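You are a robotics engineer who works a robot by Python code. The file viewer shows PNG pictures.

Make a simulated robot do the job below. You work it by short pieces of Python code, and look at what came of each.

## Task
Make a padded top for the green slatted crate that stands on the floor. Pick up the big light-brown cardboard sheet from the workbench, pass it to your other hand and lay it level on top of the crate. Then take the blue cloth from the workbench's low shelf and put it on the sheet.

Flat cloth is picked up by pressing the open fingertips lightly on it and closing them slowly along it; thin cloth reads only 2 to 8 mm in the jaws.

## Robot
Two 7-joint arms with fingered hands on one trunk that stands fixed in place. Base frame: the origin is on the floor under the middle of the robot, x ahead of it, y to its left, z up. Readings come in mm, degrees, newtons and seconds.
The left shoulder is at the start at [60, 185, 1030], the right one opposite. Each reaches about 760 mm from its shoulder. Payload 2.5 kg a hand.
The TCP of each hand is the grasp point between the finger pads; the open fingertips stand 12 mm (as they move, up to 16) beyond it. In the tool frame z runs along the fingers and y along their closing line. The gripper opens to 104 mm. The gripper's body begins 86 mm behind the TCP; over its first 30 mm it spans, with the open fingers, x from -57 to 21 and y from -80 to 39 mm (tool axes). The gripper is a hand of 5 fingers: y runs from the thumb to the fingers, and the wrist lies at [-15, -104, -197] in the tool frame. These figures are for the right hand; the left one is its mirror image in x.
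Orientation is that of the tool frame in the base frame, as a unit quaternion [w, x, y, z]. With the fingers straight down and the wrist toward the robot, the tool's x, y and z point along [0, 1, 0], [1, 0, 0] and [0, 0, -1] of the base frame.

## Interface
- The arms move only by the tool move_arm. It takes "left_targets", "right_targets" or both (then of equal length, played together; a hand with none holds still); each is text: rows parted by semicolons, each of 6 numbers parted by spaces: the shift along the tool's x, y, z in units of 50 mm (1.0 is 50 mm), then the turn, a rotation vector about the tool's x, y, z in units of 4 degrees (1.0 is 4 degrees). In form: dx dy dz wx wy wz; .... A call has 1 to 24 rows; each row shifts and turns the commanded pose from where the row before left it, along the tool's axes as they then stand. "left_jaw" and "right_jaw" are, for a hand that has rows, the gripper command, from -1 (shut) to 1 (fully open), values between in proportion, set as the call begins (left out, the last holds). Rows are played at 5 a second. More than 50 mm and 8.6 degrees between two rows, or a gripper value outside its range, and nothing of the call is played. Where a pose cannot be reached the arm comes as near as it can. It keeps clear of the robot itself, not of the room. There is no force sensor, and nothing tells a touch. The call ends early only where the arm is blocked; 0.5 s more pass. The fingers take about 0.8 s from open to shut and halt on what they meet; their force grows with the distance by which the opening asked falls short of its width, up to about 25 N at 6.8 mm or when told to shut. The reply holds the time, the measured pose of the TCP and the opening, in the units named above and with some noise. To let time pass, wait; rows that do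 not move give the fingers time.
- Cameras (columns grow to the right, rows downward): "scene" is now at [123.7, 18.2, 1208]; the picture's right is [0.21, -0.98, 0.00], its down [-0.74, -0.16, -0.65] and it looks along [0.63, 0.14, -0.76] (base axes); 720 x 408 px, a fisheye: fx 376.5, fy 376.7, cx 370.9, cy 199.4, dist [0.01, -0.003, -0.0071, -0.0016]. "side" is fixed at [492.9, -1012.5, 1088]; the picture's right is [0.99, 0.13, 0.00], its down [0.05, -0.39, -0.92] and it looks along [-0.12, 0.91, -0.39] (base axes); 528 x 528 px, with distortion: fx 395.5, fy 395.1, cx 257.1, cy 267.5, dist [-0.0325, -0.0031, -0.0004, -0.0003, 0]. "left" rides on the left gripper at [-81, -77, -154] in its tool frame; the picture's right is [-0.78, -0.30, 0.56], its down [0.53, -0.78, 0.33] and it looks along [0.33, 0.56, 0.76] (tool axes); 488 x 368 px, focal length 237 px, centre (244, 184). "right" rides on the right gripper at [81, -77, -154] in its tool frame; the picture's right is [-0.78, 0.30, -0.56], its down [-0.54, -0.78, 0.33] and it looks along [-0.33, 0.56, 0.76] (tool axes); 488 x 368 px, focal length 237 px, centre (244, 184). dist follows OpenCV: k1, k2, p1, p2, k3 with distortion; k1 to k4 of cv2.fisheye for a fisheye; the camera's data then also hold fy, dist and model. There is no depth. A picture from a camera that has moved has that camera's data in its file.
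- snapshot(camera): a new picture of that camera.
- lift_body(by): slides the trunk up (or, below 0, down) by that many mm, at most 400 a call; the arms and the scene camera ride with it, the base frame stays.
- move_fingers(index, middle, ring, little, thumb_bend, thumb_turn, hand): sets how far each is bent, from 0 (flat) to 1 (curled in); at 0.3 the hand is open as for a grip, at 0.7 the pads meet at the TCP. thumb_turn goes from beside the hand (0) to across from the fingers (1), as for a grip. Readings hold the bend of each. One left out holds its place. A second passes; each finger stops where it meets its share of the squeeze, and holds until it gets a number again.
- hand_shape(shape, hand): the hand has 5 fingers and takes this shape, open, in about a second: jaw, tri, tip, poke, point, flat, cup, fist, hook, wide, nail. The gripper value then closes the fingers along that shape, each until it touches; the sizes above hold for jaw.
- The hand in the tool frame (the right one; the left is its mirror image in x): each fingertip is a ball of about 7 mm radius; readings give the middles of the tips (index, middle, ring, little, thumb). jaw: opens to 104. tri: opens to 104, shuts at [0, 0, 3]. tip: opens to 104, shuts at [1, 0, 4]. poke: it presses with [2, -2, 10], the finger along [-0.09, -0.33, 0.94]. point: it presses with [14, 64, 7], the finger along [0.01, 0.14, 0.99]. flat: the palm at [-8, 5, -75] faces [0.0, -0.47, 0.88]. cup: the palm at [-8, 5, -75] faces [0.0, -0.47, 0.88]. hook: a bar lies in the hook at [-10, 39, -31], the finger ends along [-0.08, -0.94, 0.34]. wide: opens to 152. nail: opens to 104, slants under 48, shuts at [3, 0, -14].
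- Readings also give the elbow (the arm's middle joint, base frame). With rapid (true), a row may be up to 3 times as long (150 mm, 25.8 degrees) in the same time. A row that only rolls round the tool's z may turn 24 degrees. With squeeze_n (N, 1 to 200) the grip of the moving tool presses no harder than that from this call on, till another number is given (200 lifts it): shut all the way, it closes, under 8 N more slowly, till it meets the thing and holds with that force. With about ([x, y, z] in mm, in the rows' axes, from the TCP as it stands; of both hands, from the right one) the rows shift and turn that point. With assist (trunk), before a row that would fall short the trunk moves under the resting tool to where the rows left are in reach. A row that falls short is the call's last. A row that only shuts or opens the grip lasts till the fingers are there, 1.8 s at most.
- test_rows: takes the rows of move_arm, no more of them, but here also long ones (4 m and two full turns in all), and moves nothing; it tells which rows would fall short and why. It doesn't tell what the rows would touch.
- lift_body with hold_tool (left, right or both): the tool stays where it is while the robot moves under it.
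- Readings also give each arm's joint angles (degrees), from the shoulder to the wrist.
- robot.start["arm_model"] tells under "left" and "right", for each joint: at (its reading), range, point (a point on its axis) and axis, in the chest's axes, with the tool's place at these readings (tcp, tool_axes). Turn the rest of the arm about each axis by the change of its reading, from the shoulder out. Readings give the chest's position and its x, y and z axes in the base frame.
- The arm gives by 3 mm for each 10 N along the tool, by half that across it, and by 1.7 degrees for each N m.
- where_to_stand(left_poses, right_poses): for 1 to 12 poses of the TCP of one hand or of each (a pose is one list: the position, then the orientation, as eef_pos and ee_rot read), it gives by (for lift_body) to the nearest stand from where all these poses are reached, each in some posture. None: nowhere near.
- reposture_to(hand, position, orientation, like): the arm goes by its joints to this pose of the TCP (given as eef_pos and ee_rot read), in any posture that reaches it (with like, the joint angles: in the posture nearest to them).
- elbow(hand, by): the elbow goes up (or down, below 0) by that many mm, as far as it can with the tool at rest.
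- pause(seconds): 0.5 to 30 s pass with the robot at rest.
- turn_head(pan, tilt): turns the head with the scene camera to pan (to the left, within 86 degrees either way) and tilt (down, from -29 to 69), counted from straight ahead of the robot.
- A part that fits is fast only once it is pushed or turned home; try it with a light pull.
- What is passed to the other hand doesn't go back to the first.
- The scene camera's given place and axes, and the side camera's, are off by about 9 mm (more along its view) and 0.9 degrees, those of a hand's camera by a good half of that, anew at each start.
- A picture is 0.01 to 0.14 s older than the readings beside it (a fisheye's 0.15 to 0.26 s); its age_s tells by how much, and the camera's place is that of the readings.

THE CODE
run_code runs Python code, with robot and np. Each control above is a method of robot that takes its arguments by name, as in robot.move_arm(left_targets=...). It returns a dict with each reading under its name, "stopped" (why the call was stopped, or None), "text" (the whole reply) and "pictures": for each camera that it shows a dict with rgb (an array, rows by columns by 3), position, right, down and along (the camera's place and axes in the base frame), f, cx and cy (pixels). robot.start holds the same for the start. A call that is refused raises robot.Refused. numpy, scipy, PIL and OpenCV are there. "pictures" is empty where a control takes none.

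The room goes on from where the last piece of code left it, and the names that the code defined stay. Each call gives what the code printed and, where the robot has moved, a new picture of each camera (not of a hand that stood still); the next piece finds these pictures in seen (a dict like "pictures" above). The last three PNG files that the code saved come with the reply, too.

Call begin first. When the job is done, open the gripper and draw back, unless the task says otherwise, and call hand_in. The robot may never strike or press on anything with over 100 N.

Request:
begin()

```text
The code runs in /workdir/runs/start0.
clock: 0.0
left_eef_pos: [437.5, 300.8, 1172.6]
left_ee_rot: [0.0, 0.707, 0.707, 0.0]
left_width: 103.8
left_shape: jaw
left_bend: [0.3, 0.3, 0.3, 0.3, 0.3, 0.97]
left_fingertips: [[-6.0, 58.5, 2.6], [11.6, 59.1, 4.4], [28.4, 59.5, -0.3], [42.9, 56.4, -18.8], [0.4, -59.2, 2.2]]
left_joint angles: [123.9, 48.5, -60.1, 70.9, 78.2, -115.2, 19.3]
left_elbow: [214.2, 377.1, 1145.5]
right_eef_pos: [528.4, -47.9, 1131.4]
right_ee_rot: [0.0, 0.707, 0.707, -0.001]
right_width: 103.7
right_shape: jaw
right_bend: [0.3, 0.3, 0.3, 0.3, 0.3, 0.97]
right_fingertips: [[5.0, 58.1, 3.4], [-11.4, 58.1, 4.0], [-28.4, 59.5, 0.2], [-42.4, 57.0, -19.2], [1.2, -59.2, 1.3]]
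right_joint angles: [121.8, 12.0, -74.0, 56.0, -102.7, 99.4, -137.8]
right_elbow: [284.4, -220.3, 1175.8]
trunk travel left (down, up): [-425.0, 515.0]
chest position: [0.4, 0.4, 1030.0]
chest axes: [[1.0, 0.0002, 0.0], [-0.0002, 1.0, 0.0], [0.0, 0.0, 1.0]]
head pan, tilt: [12.2, 49.6]
at 0 s; pictures: scene, right, left, side
```

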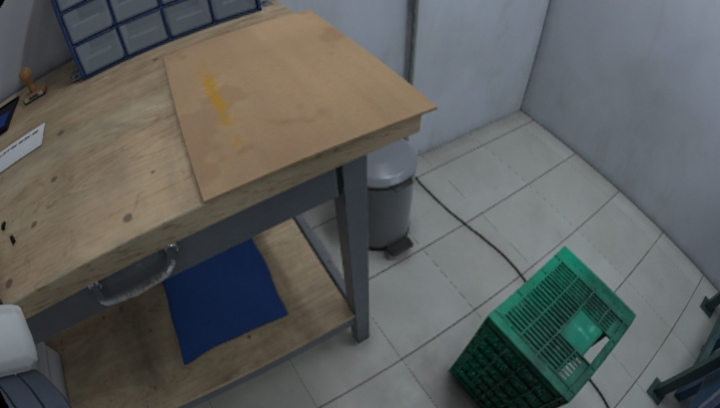

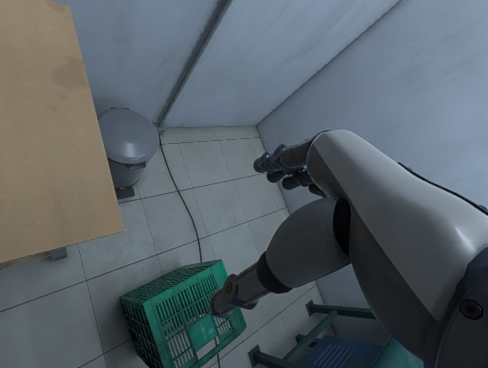

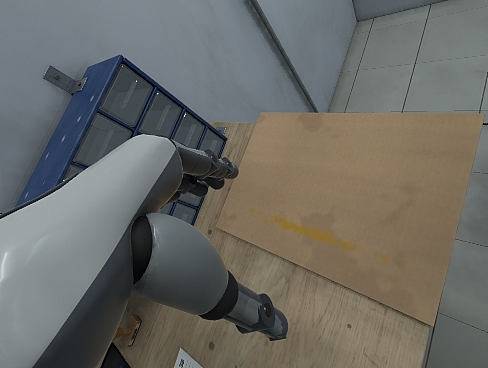

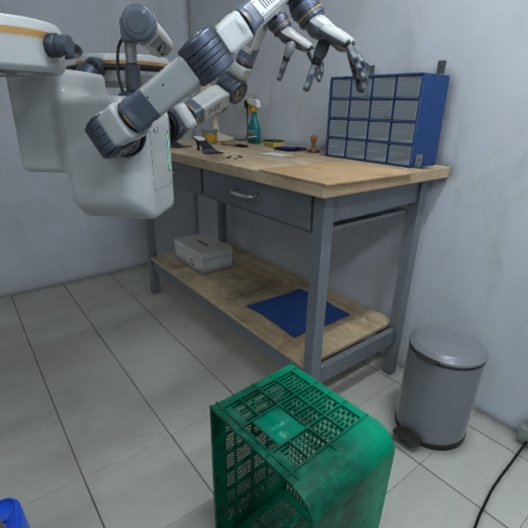

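```python
import json, cv2
from PIL import Image
s=robot.start
for k,v in s.items():
    if k=='pictures':
        for c,p in v.items():
            print(c,{a:(b if a!='rgb' else b.shape) for a,b in p.items()})
    else: print(k,v)
for c in ['scene','side']:
    im=Image.fromarray(s['pictures'][c]['rgb']); im.resize((im.width*2,im.height*2),Image.LANCZOS).save(c+'0.png')
```

```text
stopped None
text clock: 0.0
left_eef_pos: [437.5, 300.8, 1172.6]
left_ee_rot: [0.0, 0.707, 0.707, 0.0]
left_width: 103.8
left_shape: jaw
left_bend: [0.3, 0.3, 0.3, 0.3, 0.3, 0.97]
left_fingertips: [[-6.0, 58.5, 2.6], [11.6, 59.1, 4.4], [28.4, 59.5, -0.3], [42.9, 56.4, -18.8], [0.4, -59.2, 2.2]]
left_joint angles: [123.9, 48.5, -60.1, 70.9, 78.2, -115.2, 19.3]
left_elbow: [214.2, 377.1, 1145.5]
right_eef_pos: [528.4, -47.9, 1131.4]
right_ee_rot: [0.0, 0.707, 0.707, -0.001]
right_width: 103.7
right_shape: jaw
right_bend: [0.3, 0.3, 0.3, 0.3, 0.3, 0.97]
right_fingertips: [[5.0, 58.1, 3.4], [-11.4, 58.1, 4.0], [-28.4, 59.5, 0.2], [-42.4, 57.0, -19.2], [1.2, -59.2, 1.3]]
right_joint angles: [121.8, 12.0, -74.0, 56.0, -102.7, 99.4, -137.8]
right_elbow: [284.4, -220.3, 1175.8]
trunk travel left (down, up): [-425.0, 515.0]
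chest position: [0.4, 0.4, 1030.0]
chest axes: [[1.0, 0.0002, 0.0], [-0.0002, 1.0, 0.0], [0.0, 0.0, 1.0]]
head pan, tilt: [12.2, 49.6]
clock 0.0
left_eef_pos [437.5, 300.8, 1172.6]
left_ee_rot [0.0, 0.707, 0.707, 0.0]
left_width 103.8
left_shape jaw
left_bend [0.3, 0.3, 0.3, 0.3, 0.3, 0.97]
left_fingertips [[-6.0, 58.5, 2.6], [11.6, 59.1, 4.4], [28.4, 59.5, -0.3], [42.9, 56.4, -18.8], [0.4, -59.2, 2.2]]
left_joint angles [123.9, 48.5, -60.1, 70.9, 78.2, -115.2, 19.3]
left_elbow [214.2, 377.1, 1145.5]
right_eef_pos [528.4, -47.9, 1131.4]
right_ee_rot [0.0, 0.707, 0.707, -0.001]
right_width 103.7
right_shape jaw
right_bend [0.3, 0.3, 0.3, 0.3, 0.3, 0.97]
right_fingertips [[5.0, 58.1, 3.4], [-11.4, 58.1, 4.0], [-28.4, 59.5, 0.2], [-42.4, 57.0, -19.2], [1.2, -59.2, 1.3]]
right_joint angles [121.8, 12.0, -74.0, 56.0, -102.7, 99.4, -137.8]
right_elbow [284.4, -220.3, 1175.8]
trunk travel left (down, up) [-425.0, 515.0]
chest position [0.4, 0.4, 1030.0]
chest axes [[1.0, 0.0002, 0.0], [-0.0002, 1.0, 0.0], [0.0, 0.0, 1.0]]
head pan, tilt [12.2, 49.6]
scene {'position': array([ 123.7,   18.2, 1208. ]), 'right': array([ 0.2122, -0.9772,  0.    ]), 'down': array([-0.744 , -0.1616, -0.6483]), 'along': array([ 0.6335,  0.1376, -0.7614]), 'f': 376.5, 'cx': 370.9, 'cy': 199.4, 'fy': 376.7, 'dist': array([ 0.01  , -0.003 , -0.0071, -0.0016]), 'model': 'fisheye', 'age_s': 0.196, 'rgb': (408, 720, 3)}
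right {'position': array([ 452.2,   33.5, 1287.6]), 'right': array([ 0.2962, -0.7756,  0.5573]), 'down': array([-0.7763, -0.5355, -0.3326]), 'along': array([ 0.5564, -0.3341, -0.7608]), 'f': 236.6, 'cx': 244.0, 'cy': 184.0, 'age_s': 0.045, 'rgb': (368, 488, 3)}
left {'position': array([ 361.9,  219.5, 1326.5]), 'right': array([-0.2967, -0.776 , -0.5567]), 'down': array([-0.7765,  0.5352, -0.3324]), 'along': array([ 0.5558,  0.3337, -0.7614]), 'f': 236.6, 'cx': 244.0, 'cy': 184.0, 'age_s': 0.049, 'rgb': (368, 488, 3)}
side {'position': array([  492.9, -1012.5,  1088. ]), 'right': array([0.9909, 0.1348, 0.    ]), 'down': array([ 0.0524, -0.385 , -0.9214]), 'along': array([-0.1242,  0.913 , -0.3885]), 'f': 395.5, 'cx': 257.1, 'cy': 267.5, 'fy': 395.1, 'dist': array([-0.0325, -0.0031, -0.0004, -0.0003,  0.    ]), 'model': 'radial', 'age_s': 0.052, 'rgb': (528, 528, 3)}
arm_model {'left': {'at': [123.87, 48.45, -60.1, 70.9, 78.17, -115.17, 19.26], 'range': [[-66.0, 170.0], [-23.0, 147.0], [-147.0, 147.0], [2.0, 144.0], [-164.0, 164.0], [-115.0, 115.0], [-172.0, 172.0]], 'point': [[60.0, 126.2, 0.0], [60.0, 185.0, 0.0], [104.6, 245.6, 29.9], [213.9, 375.6, 115.3], [258.1, 368.7, 188.3], [333.5, 315.9, 339.2], [366.6, 315.9, 295.3]], 'axis': [[0.0, -1.0, 0.0], [-0.5573, 0.0, 0.8303], [-0.5507, -0.7484, -0.3696], [0.7929, -0.3306, -0.5118], [-0.4267, 0.2984, -0.8538], [-0.2632, -0.9441, -0.1984], [-0.6017, -0.0001, 0.7987]], 'slides': [False, False, False, False, False, False, False], 'tcp': [437.9, 300.9, 141.9], 'tool_axes': [[-0.0003, 1.0, -0.0001], [1.0, 0.0003, -0.0002], [-0.0002, -0.0001, -1.0]]}, 'right': {'at': [121.77, 11.99, -73.95, 56.0, -102.75, 99.39, -137.76], 'range': [[-66.0, 170.0], [-23.0, 147.0], [-147.0, 147.0], [2.0, 144.0], [-164.0, 164.0], [-115.0, 115.0],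 [-172.0, 172.0]], 'point': [[60.0, -126.2, 0.0], [60.0, -185.0, 0.0], [127.4, -201.8, 41.7], [285.0, -222.3, 145.8], [338.9, -181.1, 198.0], [424.7, -63.8, 298.8], [457.8, -63.8, 254.8]], 'axis': [[0.0, -1.0, 0.0], [0.5264, 0.0, -0.8502], [0.8317, -0.2078, 0.515], [-0.5548, -0.2704, 0.7869], [0.4852, 0.6632, 0.5699], [-0.5369, 0.7404, -0.4045], [0.6018, 0.0, -0.7986]], 'slides': [False, False, False, False, False, False, False], 'tcp': [529.1, -48.8, 101.5], 'tool_axes': [[0.0, 1.0, 0.0], [1.0, 0.0, 0.0], [0.0, 0.0, -1.0]]}}
at 0 s; pictures: scene0.png, side0.png
```

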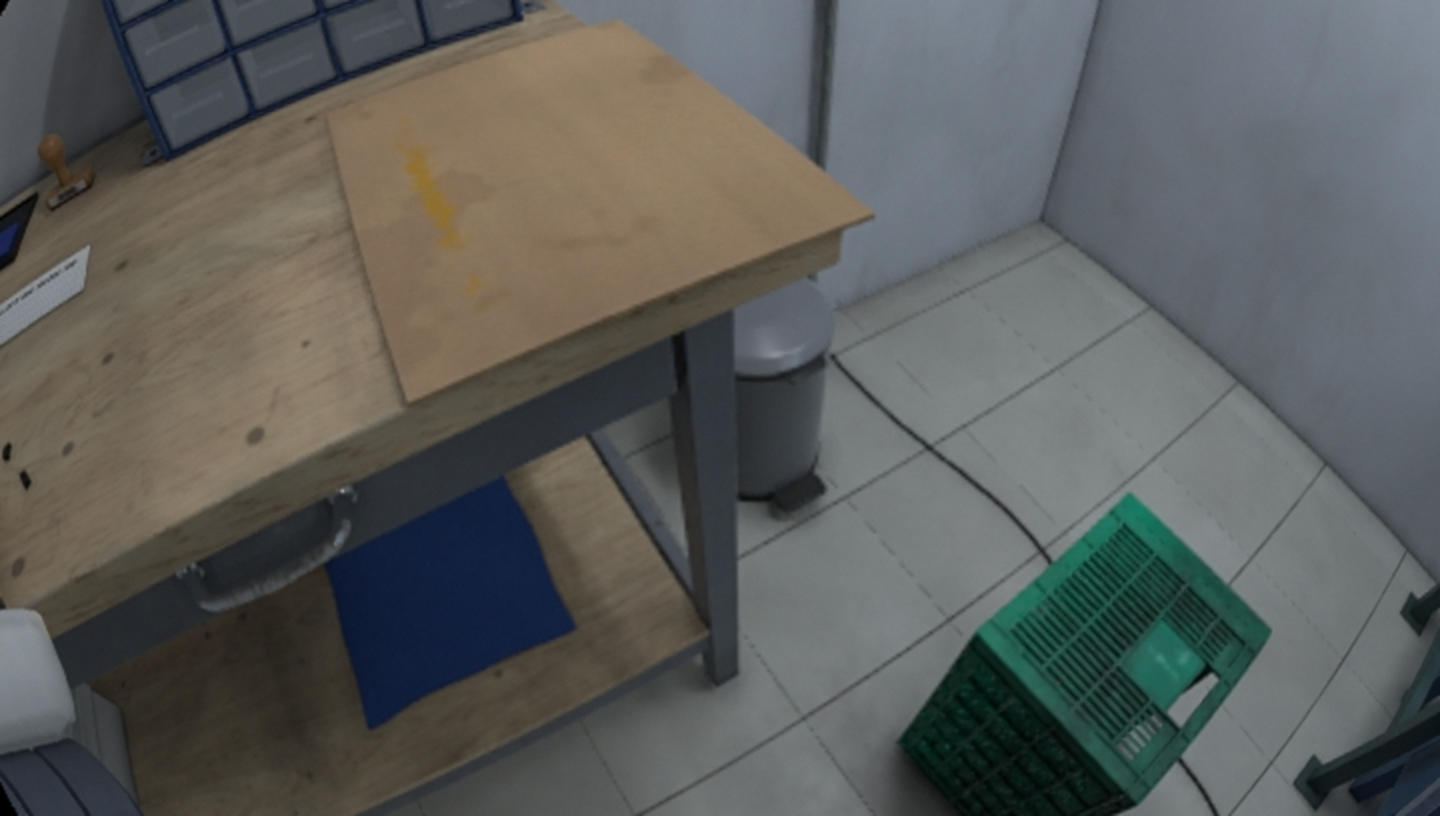

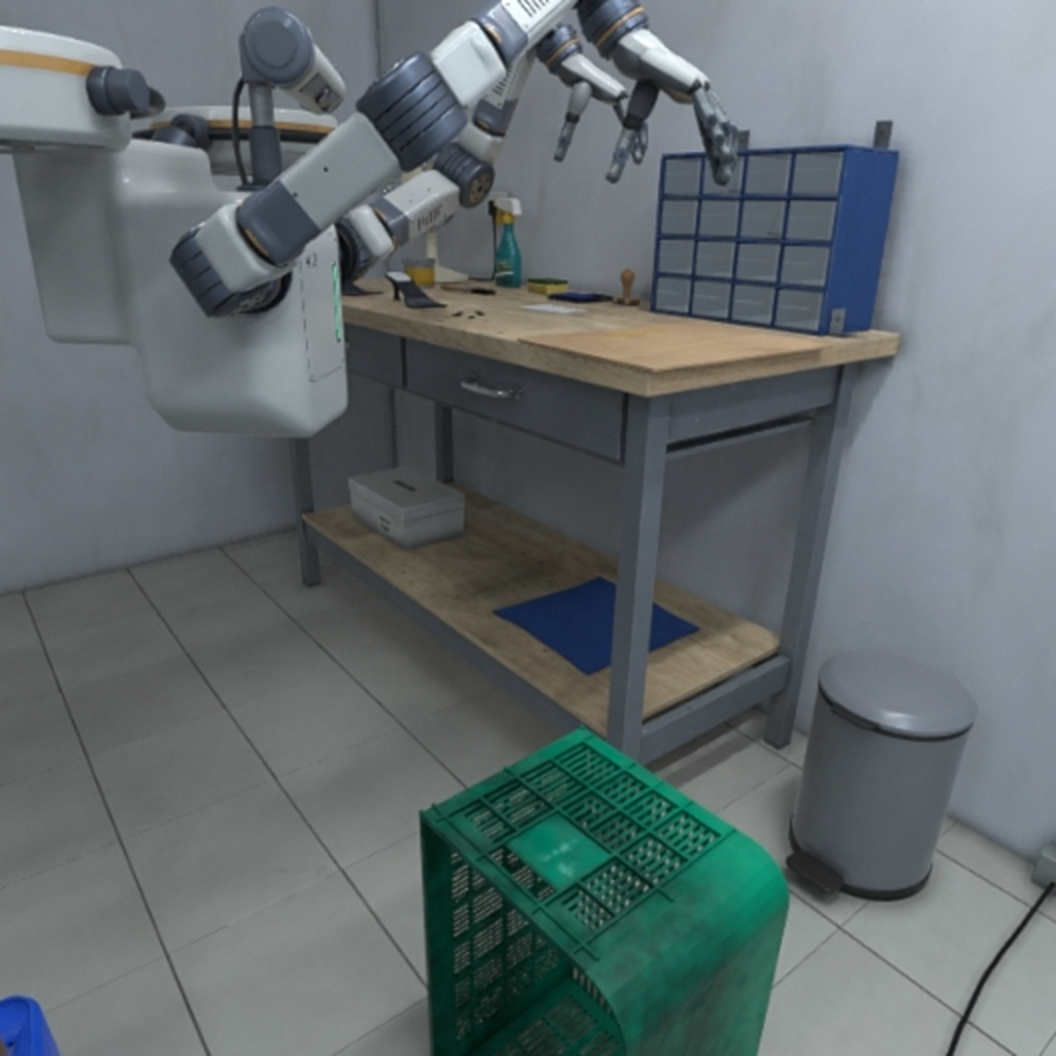

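```python
from scipy.spatial.transform import Rotation as Rot
from scipy.optimize import least_squares
np.set_printoptions(precision=1,suppress=True,linewidth=160)
def Kof(p): return np.array([[p['f'],0,p['cx']],[0,p.get('fy',p['f']),p['cy']],[0,0,1.]])
def Rof(p): return np.array([p['right'],p['down'],p['along']],float)
def ray(p,u,v):
    pt=np.array([[[u,v]]],float); m=p.get('model')
    if m=='fisheye': n=cv2.fisheye.undistortPoints(pt,Kof(p),np.array(p['dist'],float))[0,0]
    elif m: n=cv2.undistortPoints(pt,Kof(p),np.array(p['dist'],float))[0,0]
    else: n=np.array([(u-p['cx'])/p['f'],(v-p['cy'])/p['f']])
    d=Rof(p).T@np.array([n[0],n[1],1]); return np.array(p['position'],float),d/np.linalg.norm(d)
def proj(p,P):
    P=np.atleast_2d(np.array(P,float)); c=(P-p['position'])@Rof(p).T; m=p.get('model')
    if m=='fisheye':
        r=np.hypot(c[:,0],c[:,1]); th=np.arctan2(r,c[:,2]); k=p['dist']
        td=th*(1+k[0]*th**2+k[1]*th**4+k[2]*th**6+k[3]*th**8); sc=td/np.maximum(r,1e-9)
        o=np.c_[p['f']*c[:,0]*sc+p['cx'],p['fy']*c[:,1]*sc+p['cy']]
    elif m: o=cv2.projectPoints(c.reshape(-1,1,3),np.zeros(3),np.zeros(3),Kof(p),np.array(p['dist'],float))[0][:,0]
    else: o=np.c_[p['f']*c[:,0]/c[:,2]+p['cx'],p['f']*c[:,1]/c[:,2]+p['cy']]
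    return o
def onz(p,u,v,z):
    o,d=ray(p,u,v); return o+d*(z-o[2])/d[2]
def tri(obs):
    A=np.zeros((3,3));b=np.zeros(3);rs=[]
    for p,u,v in obs:
        o,d=ray(p,u,v); M=np.eye(3)-np.outer(d,d);A+=M;b+=M@o;rs.append((o,M))
    X=np.linalg.solve(A,b); return X,np.array([np.linalg.norm(M@(X-o)) for o,M in rs])
P0=robot.start['pictures']
sc,sd,L,Rr=P0['scene'],P0['side'],P0['left'],P0['right']
print('sheet near-right',tri([(sc,437,108),(Rr,123,231),(L,483,114),(sd,328,185.5)]))
print('sheet near-left',tri([(sc,204,201),(L,434,326),(sd,259,168.5)]))
print('sheet far-left',tri([(sc,163.5,57.5),(L,216,229)]))
print('sheet far-right',tri([(sc,309,10.5),(L,261,112),(Rr,69,5),(sd,411,175)]))
print('cloth',tri([(sc,185,364),(sd,247,305.5)]),tri([(sc,287.5,314),(sd,294,337)]))
print('crate',tri([(sc,488,317),(sd,291,364)]),tri([(sc,567,402),(sd,210,406)]))
print('floor leg',onz(sc,361,342,0),onz(sd,390,374,0), onz(sc,450,371,0))
def crop(p,x0,y0,x1,y1,s=4,name='c.png',grid=20,gain=1.0,marks=None):
    im=p['rgb'][y0:y1,x0:x1].astype(np.float32)*gain
    im=cv2.resize(np.clip(im,0,255).astype(np.uint8),None,fx=s,fy=s,interpolation=cv2.INTER_CUBIC)
    if grid:
        for x in range(-(-x0//grid)*grid,x1,grid):
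            X=int((x-x0+.5)*s); cv2.line(im,(X,0),(X,8),(255,255,0),1); cv2.putText(im,str(x),(X-12,20),0,0.4,(255,255,0),1)
        for y in range(-(-y0//grid)*grid,y1,grid):
            Y=int((y-y0+.5)*s); cv2.line(im,(0,Y),(8,Y),(255,255,0),1); cv2.putText(im,str(y),(10,Y+4),0,0.4,(255,255,0),1)
    if marks is not None:
        for q in proj(p,marks):
            if np.all(np.abs(q)<5000): cv2.circle(im,(int((q[0]-x0+.5)*s),int((q[1]-y0+.5)*s)),4,(255,0,0),1)
    Image.fromarray(im).save(name)
crop(sd,240,130,470,230,5,'a.png')
crop(Rr,0,180,280,368,4,'b.png',gain=1.5)
crop(sc,420,220,680,408,4,'c.png',gain=1.5)
```

```text
sheet near-right (array([538. ,  14.4, 901.4]), array([14.7,  4. ,  9.7, 12. ]))
sheet near-left (array([324.5, 238.4, 904.1]), array([14.8, 11.8, 11.5]))
sheet far-left (array([584.9, 486.8, 943.4]), array([1.3, 1.3]))
sheet far-right (array([819.6, 293.9, 906.4]), array([21.9,  6.5, 10.7, 33.9]))
cloth (array([235.7, 574.1, 222.9]), array([5.8, 5.8])) (array([465.3, 330.8, 230.4]), array([8.5, 8.5]))
crate (array([ 468.4, -165.8,  463.2]), array([2.5, 2.5])) (array([ 296.5, -352.3,  468.9]), array([1.8, 1.8]))
floor leg [517.4 137.2   0. ] [876.7 442.7   0. ] [ 472.2 -167.5    0. ]
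at 0 s; pictures: a.png, b.png, c.png
```

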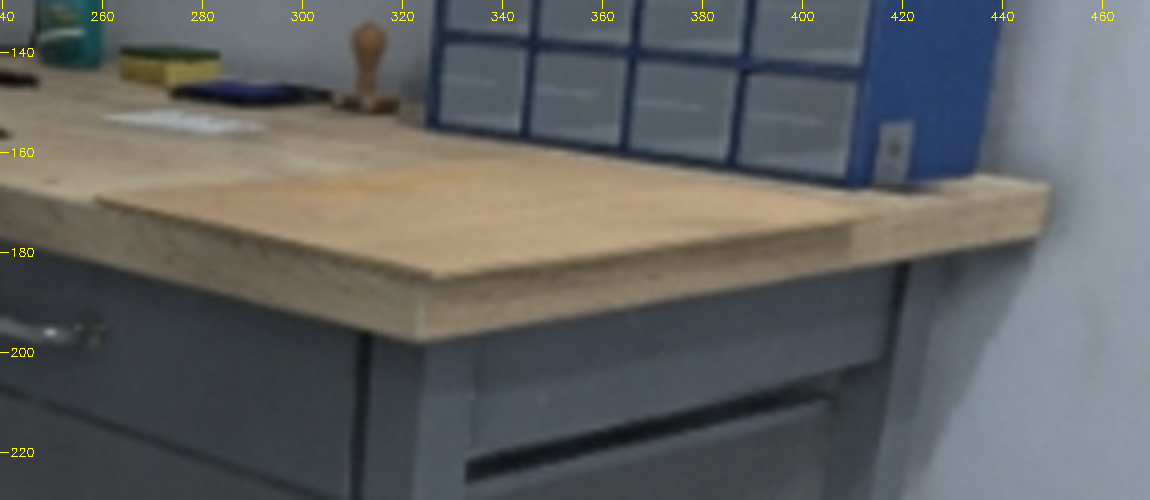

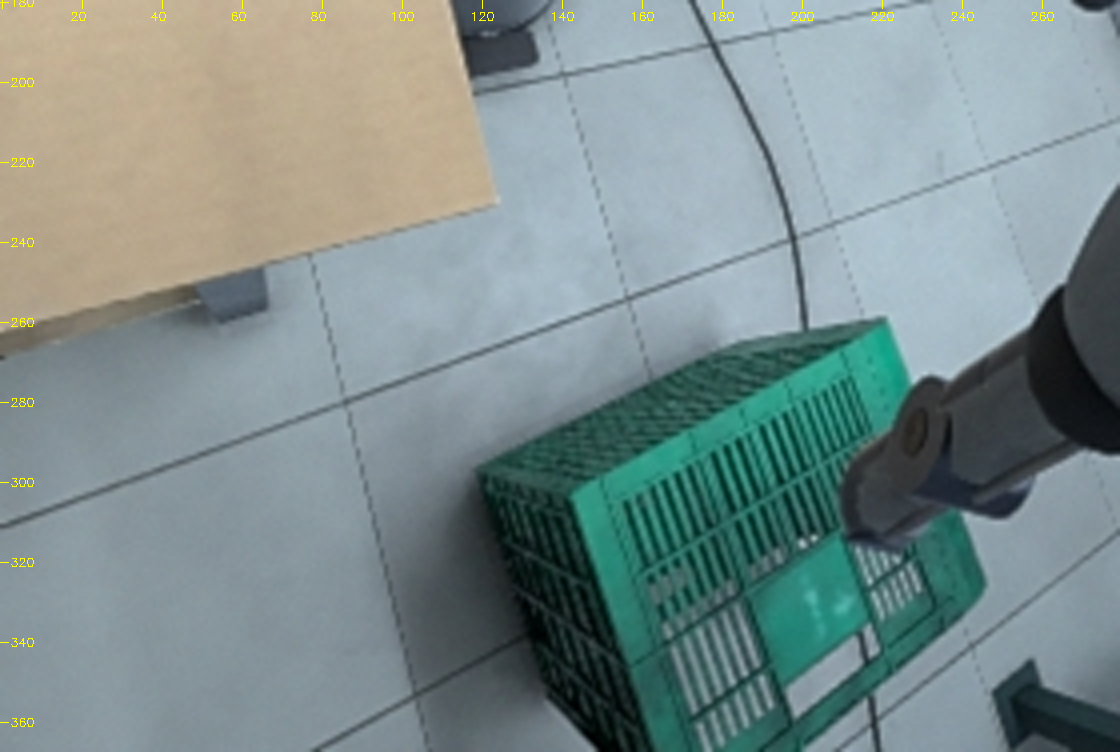

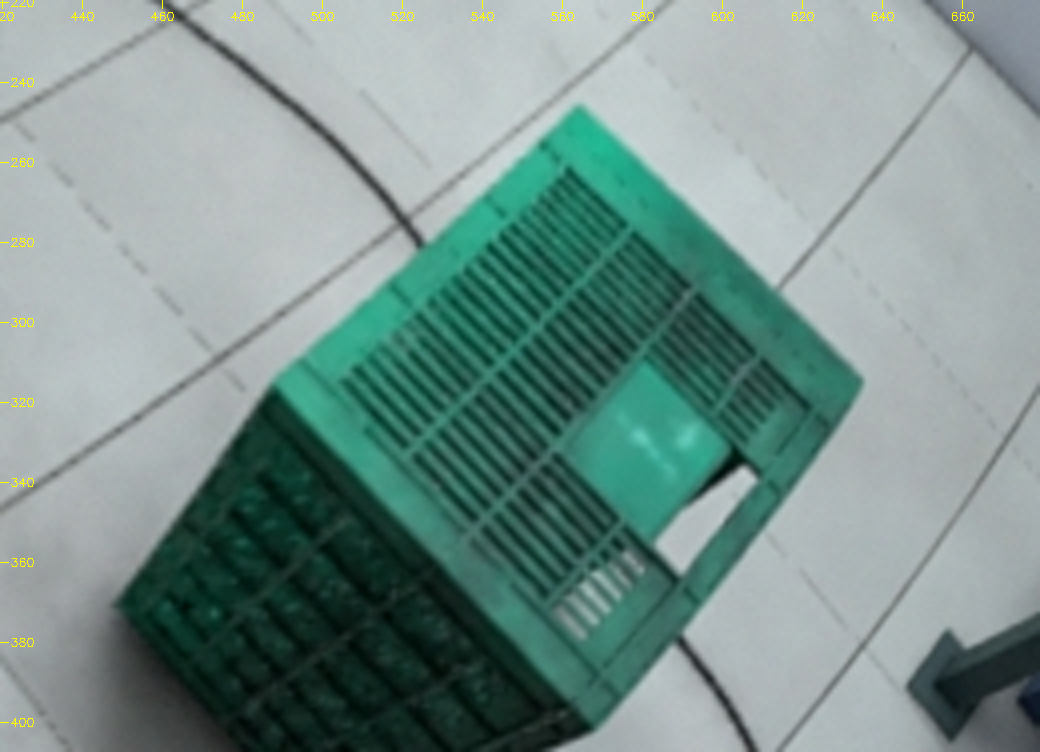

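```python
cr=[onz(sc,*q,466) for q in [(488,317),(564,246),(635,315),(567,402)]]
print(np.array(cr))
crop(sd,150,320,450,528,4,'a.png',gain=1.5,marks=cr)
r=robot.turn_head(pan=-35,tilt=60); 
s1=robot.snapshot(camera='scene')['pictures']['scene']
crop(s1,0,0,720,408,2,'b.png',gain=1.3,grid=50,marks=cr)
r=robot.turn_head(pan=-80,tilt=45); 
s2=robot.snapshot(camera='scene')['pictures']['scene']
crop(s2,0,0,720,408,2,'c.png',gain=1.3,grid=50,marks=cr)
```

```text
[[ 469.8 -164.6  466. ]
 [ 693.  -362.8  466. ]
 [ 516.2 -555.4  466. ]
 [ 295.4 -354.2  466. ]]
at 3 s; pictures: scene, side, a.png, b.png, c.png
```

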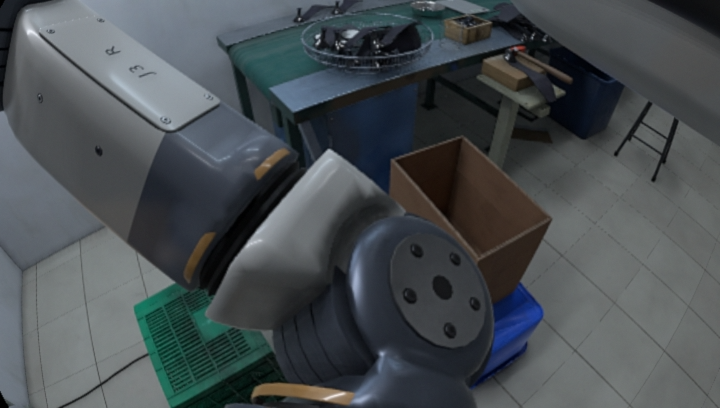

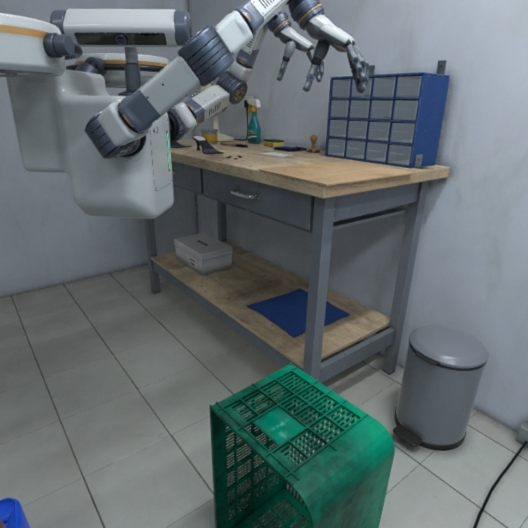

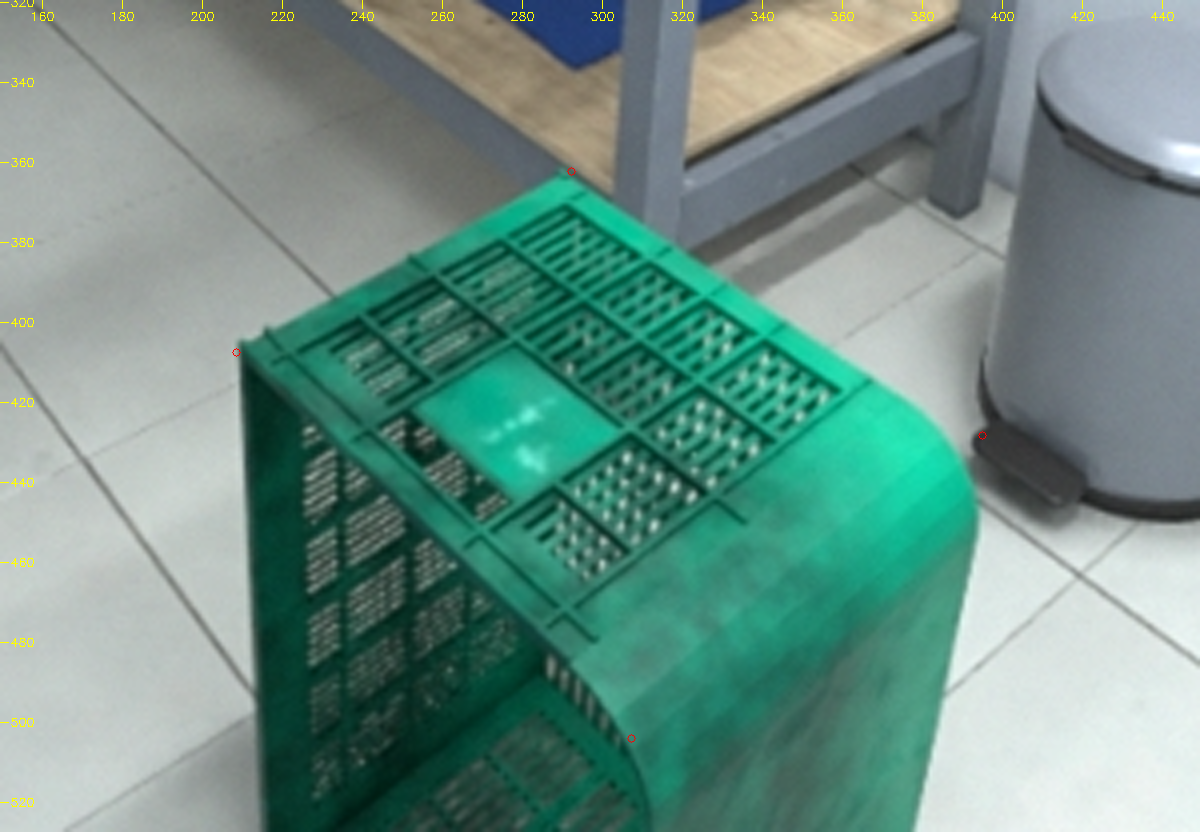

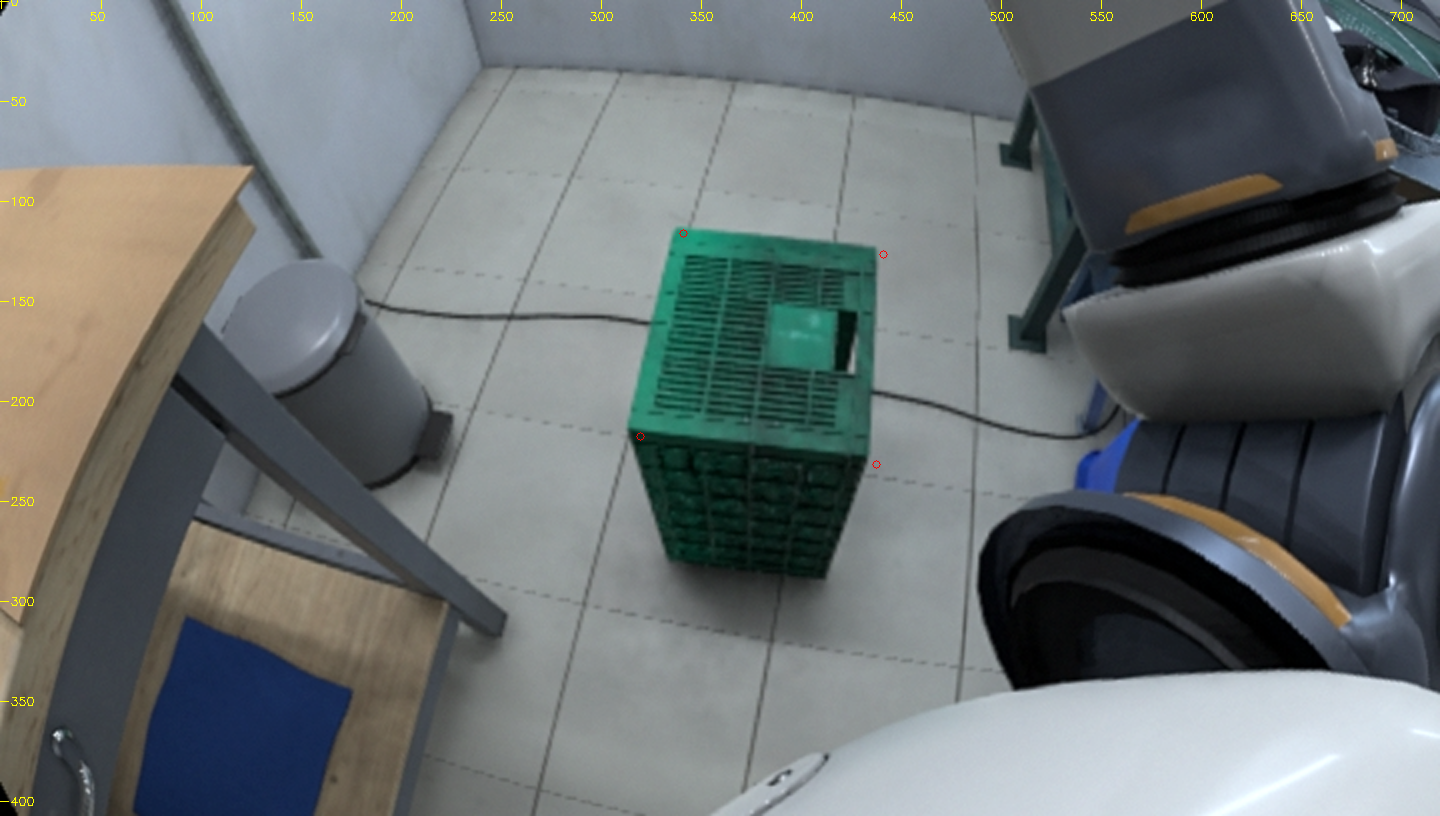

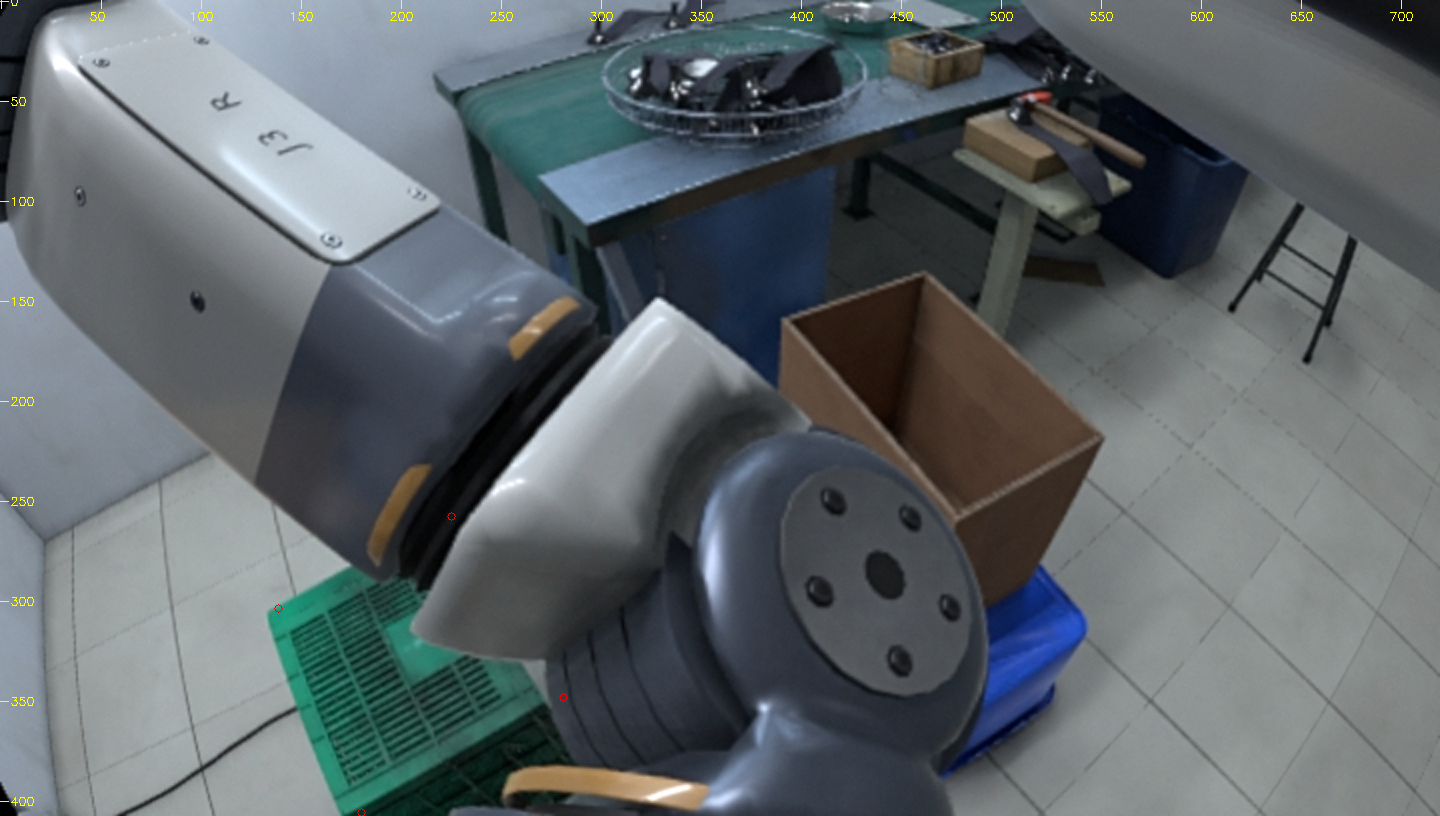

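```python
AM=robot.start['arm_model']
ST=dict(robot.start)
def q2R(q): return Rot.from_quat([q[1],q[2],q[3],q[0]]).as_matrix()
def R2q(R):
    q=Rot.from_matrix(R).as_quat(); return [float(q[3]),float(q[0]),float(q[1]),float(q[2])]
def nrm(v): v=np.array(v,float); return v/np.linalg.norm(v)
def Ryz(y,z):
    z=nrm(z); y=np.array(y,float); y=nrm(y-z*(y@z)); return np.c_[np.cross(y,z),y,z]
def rv(ax,deg): return Rot.from_rotvec(nrm(ax)*np.radians(deg)).as_matrix()
def fk(h,q,cz=1030.):
    m=AM[h]; R=np.eye(3); t=np.zeros(3); pts=[]; axs=[]
    for i in range(7):
        p=np.array(m['point'][i]); a=nrm(m['axis'][i])
        pts.append(R@p+t); axs.append(R@a)
        Ri=Rot.from_rotvec(a*np.radians(q[i]-m['at'][i])).as_matrix()
        t=t+R@(p-Ri@p); R=R@Ri
    o=np.array([0,0,cz])
    return R@np.array(m['tcp'])+t+o, R@np.array(m['tool_axes']).T, np.array(pts)+o, np.array(axs)
def upd(r):
    for k,v in r.items():
        if k not in('pictures',): ST[k]=v
    return r
def pose(h): return np.array(ST[h+'_eef_pos'],float), q2R(ST[h+'_ee_rot'])
def cz(): return ST['chest position'][2]
def show():
    for h in('left','right'):
        p,R=pose(h); print(h,p,'y',np.round(R[:,1],2).tolist(),'z',np.round(R[:,2],2).tolist(),'w',ST[h+'_width'],'q',ST[h+'_joint angles'],'elb',ST[h+'_elbow'])
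    print('chest',ST['chest position'],'t',ST['clock'],'stopped',ST['stopped'])
def mkrows(p0,R0,wps,step=30,rstep=6,n=None):
    rows=[];p,R=p0,R0
    for (p1,R1) in wps:
        p1=np.array(p1,float); R1=R if R1 is None else R1
        w=Rot.from_matrix(R.T@R1).as_rotvec()
        k=n or max(1,int(np.ceil(max(np.linalg.norm(p1-p)/step,np.degrees(np.linalg.norm(w))/rstep))))
        Ra=R
        for i in range(k):
            d=Ra.T@(p1-p)/k; rows.append(np.r_[d/50,np.degrees(w/k)/4]); Ra=Ra@Rot.from_rotvec(w/k).as_matrix()
        p,R=p1,R1
    return rows
def txt(rows): return '; '.join(' '.join('%.4f'%x for x in r) for r in rows)
def go(h,p=None,R=None,jaw=None,step=30,rstep=6,wps=None,**kw):
    p0,R0=pose(h)
    if wps is None: wps=[(p0 if p is None else p,R)]
    rows=mkrows(p0,R0,wps,step,rstep)
    for i in range(0,len(rows),24):
        a={h+'_targets':txt(rows[i:i+24])}
        if jaw is not None and i==0: a[h+'_jaw']=jaw
        r=upd(robot.move_arm(**a,**kw))
        if r['stopped']: print('STOP',r['stopped']); break
    return r
def test(h,p=None,R=None,wps=None):
    p0,R0=pose(h)
    if wps is None: wps=[(p0 if p is None else p,R)]
    rows=mkrows(p0,R0,wps,n=1)
    return robot.test_rows(**{h+'_targets':txt(rows)})['text']
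VIEWS={}
def snap(c,name=None):
    p=robot.snapshot(camera=c)['pictures'][c]
    if name: VIEWS[name]=dict(p,cam=c)
    return p
for c in P0: VIEWS[c+'0']=dict(P0[c],cam=c)
VIEWS['scene1']=dict(s1,cam='scene'); VIEWS['scene2']=dict(s2,cam='scene')
upd(robot.turn_head(pan=20,tilt=40))
snap('scene','scene3')
print(fk('left',ST['left_joint angles'])[:3])
Rd=Ryz([1,0,0],[0,0,-1])
Rt=rv([0,0,1],50)@Rd
print(test('right',[560,20,1120],Rt))
print(test('left',[400,300,1150],rv([0,0,1],-30)@Rd))
crop(VIEWS['scene3'],0,0,720,408,2,'b.png',gain=1.2,grid=50)
```

```text
(array([ 437.6,  301.2, 1172. ]), array([[-0.,  1., -0.],
       [ 1.,  0., -0.],
       [-0., -0., -1.]]), array([[  60. ,  126.2, 1030. ],
       [  60. ,  185. , 1030. ],
       [ 104.5,  245.6, 1059.9],
       [ 213.7,  375.8, 1145.3],
       [ 257.9,  368.9, 1218.3],
       [ 333.2,  316.3, 1369.3],
       [ 366.3,  316.3, 1325.4]]))
right hand would fall short: row 1 (row 1: joint 7 at its end (1 is at the shoulder); short by 29.0 mm and 19.0 degrees; the last pose is in reach with the trunk moved by 150.0 mm; with assist the robot looks for a place from which the rows are in reach)
right fingertips at the last pose, as now bent (base frame): [[593.0, 67.0, 1117.0], [607.0, 57.0, 1116.0], [620.0, 46.0, 1120.0], [630.0, 35.0, 1139.0], [523.0, -26.0, 1118.0]]
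every row is in reach
left fingertips at the last pose, as now bent (base frame): [[448.0, 266.0, 1146.0], [457.0, 280.0, 1145.0], [466.0, 294.0, 1149.0], [471.0, 309.0, 1168.0], [349.0, 330.0, 1147.0]]
at 5 s; pictures: scene, side, b.png
```

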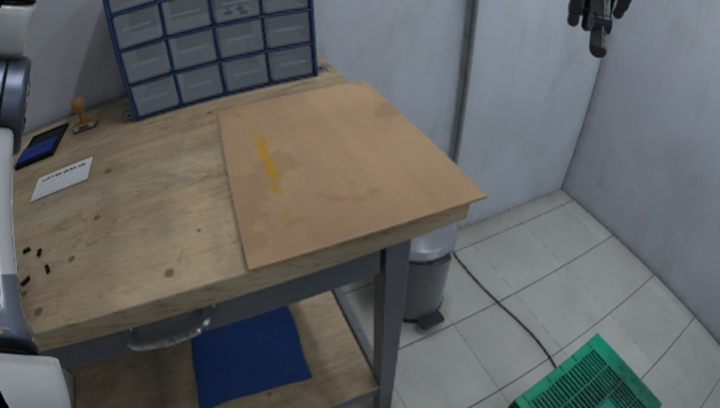

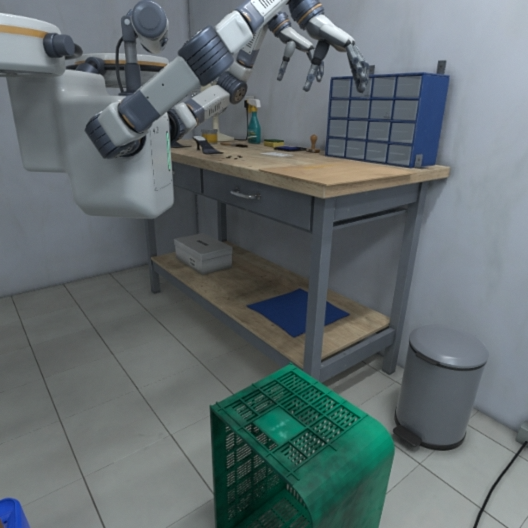

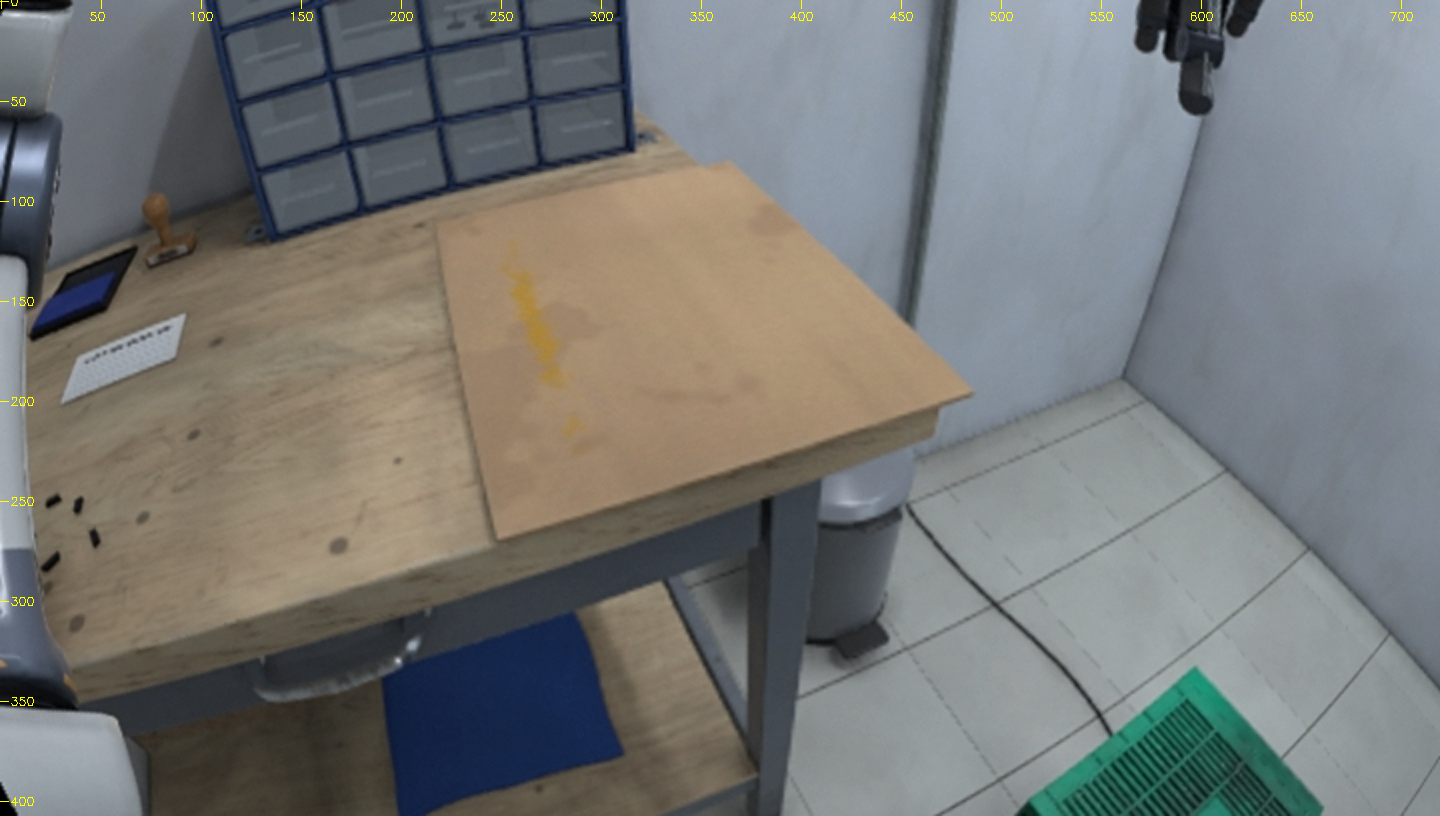

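```python
go('left',[400,270,1130],rv([0,0,1],-30)@Rd); snap('left','left1')
go('right',[540,-110,1060],rv([0,0,1],20)@Rd); snap('right','right1')
show()
for n,f in(('left1','a.png'),('right1','b.png')): crop(VIEWS[n],0,0,488,368,2.5,f,gain=1.2,grid=50)
```

```text
left [ 401.2  271.2 1129.7] y [0.87, -0.5, 0.0] z [0.0, -0.0, -1.0] w 103.8 q [121.4, 60.2, -64.5, 84.2, 103.2, -106.0, 4.2] elb [183.1, 408.3, 1115.8]
right [ 541.5 -110.3 1060. ] y [0.94, 0.34, 0.0] z [0.0, 0.0, -1.0] w 103.7 q [108.8, 31.2, -70.1, 73.3, -97.4, 88.5, -157.1] elb [285.0, -309.3, 1114.9]
chest [0.4, 0.5, 1030.1] t 7.9 stopped None
at 8 s; pictures: scene, right, left, side, a.png, b.png
```

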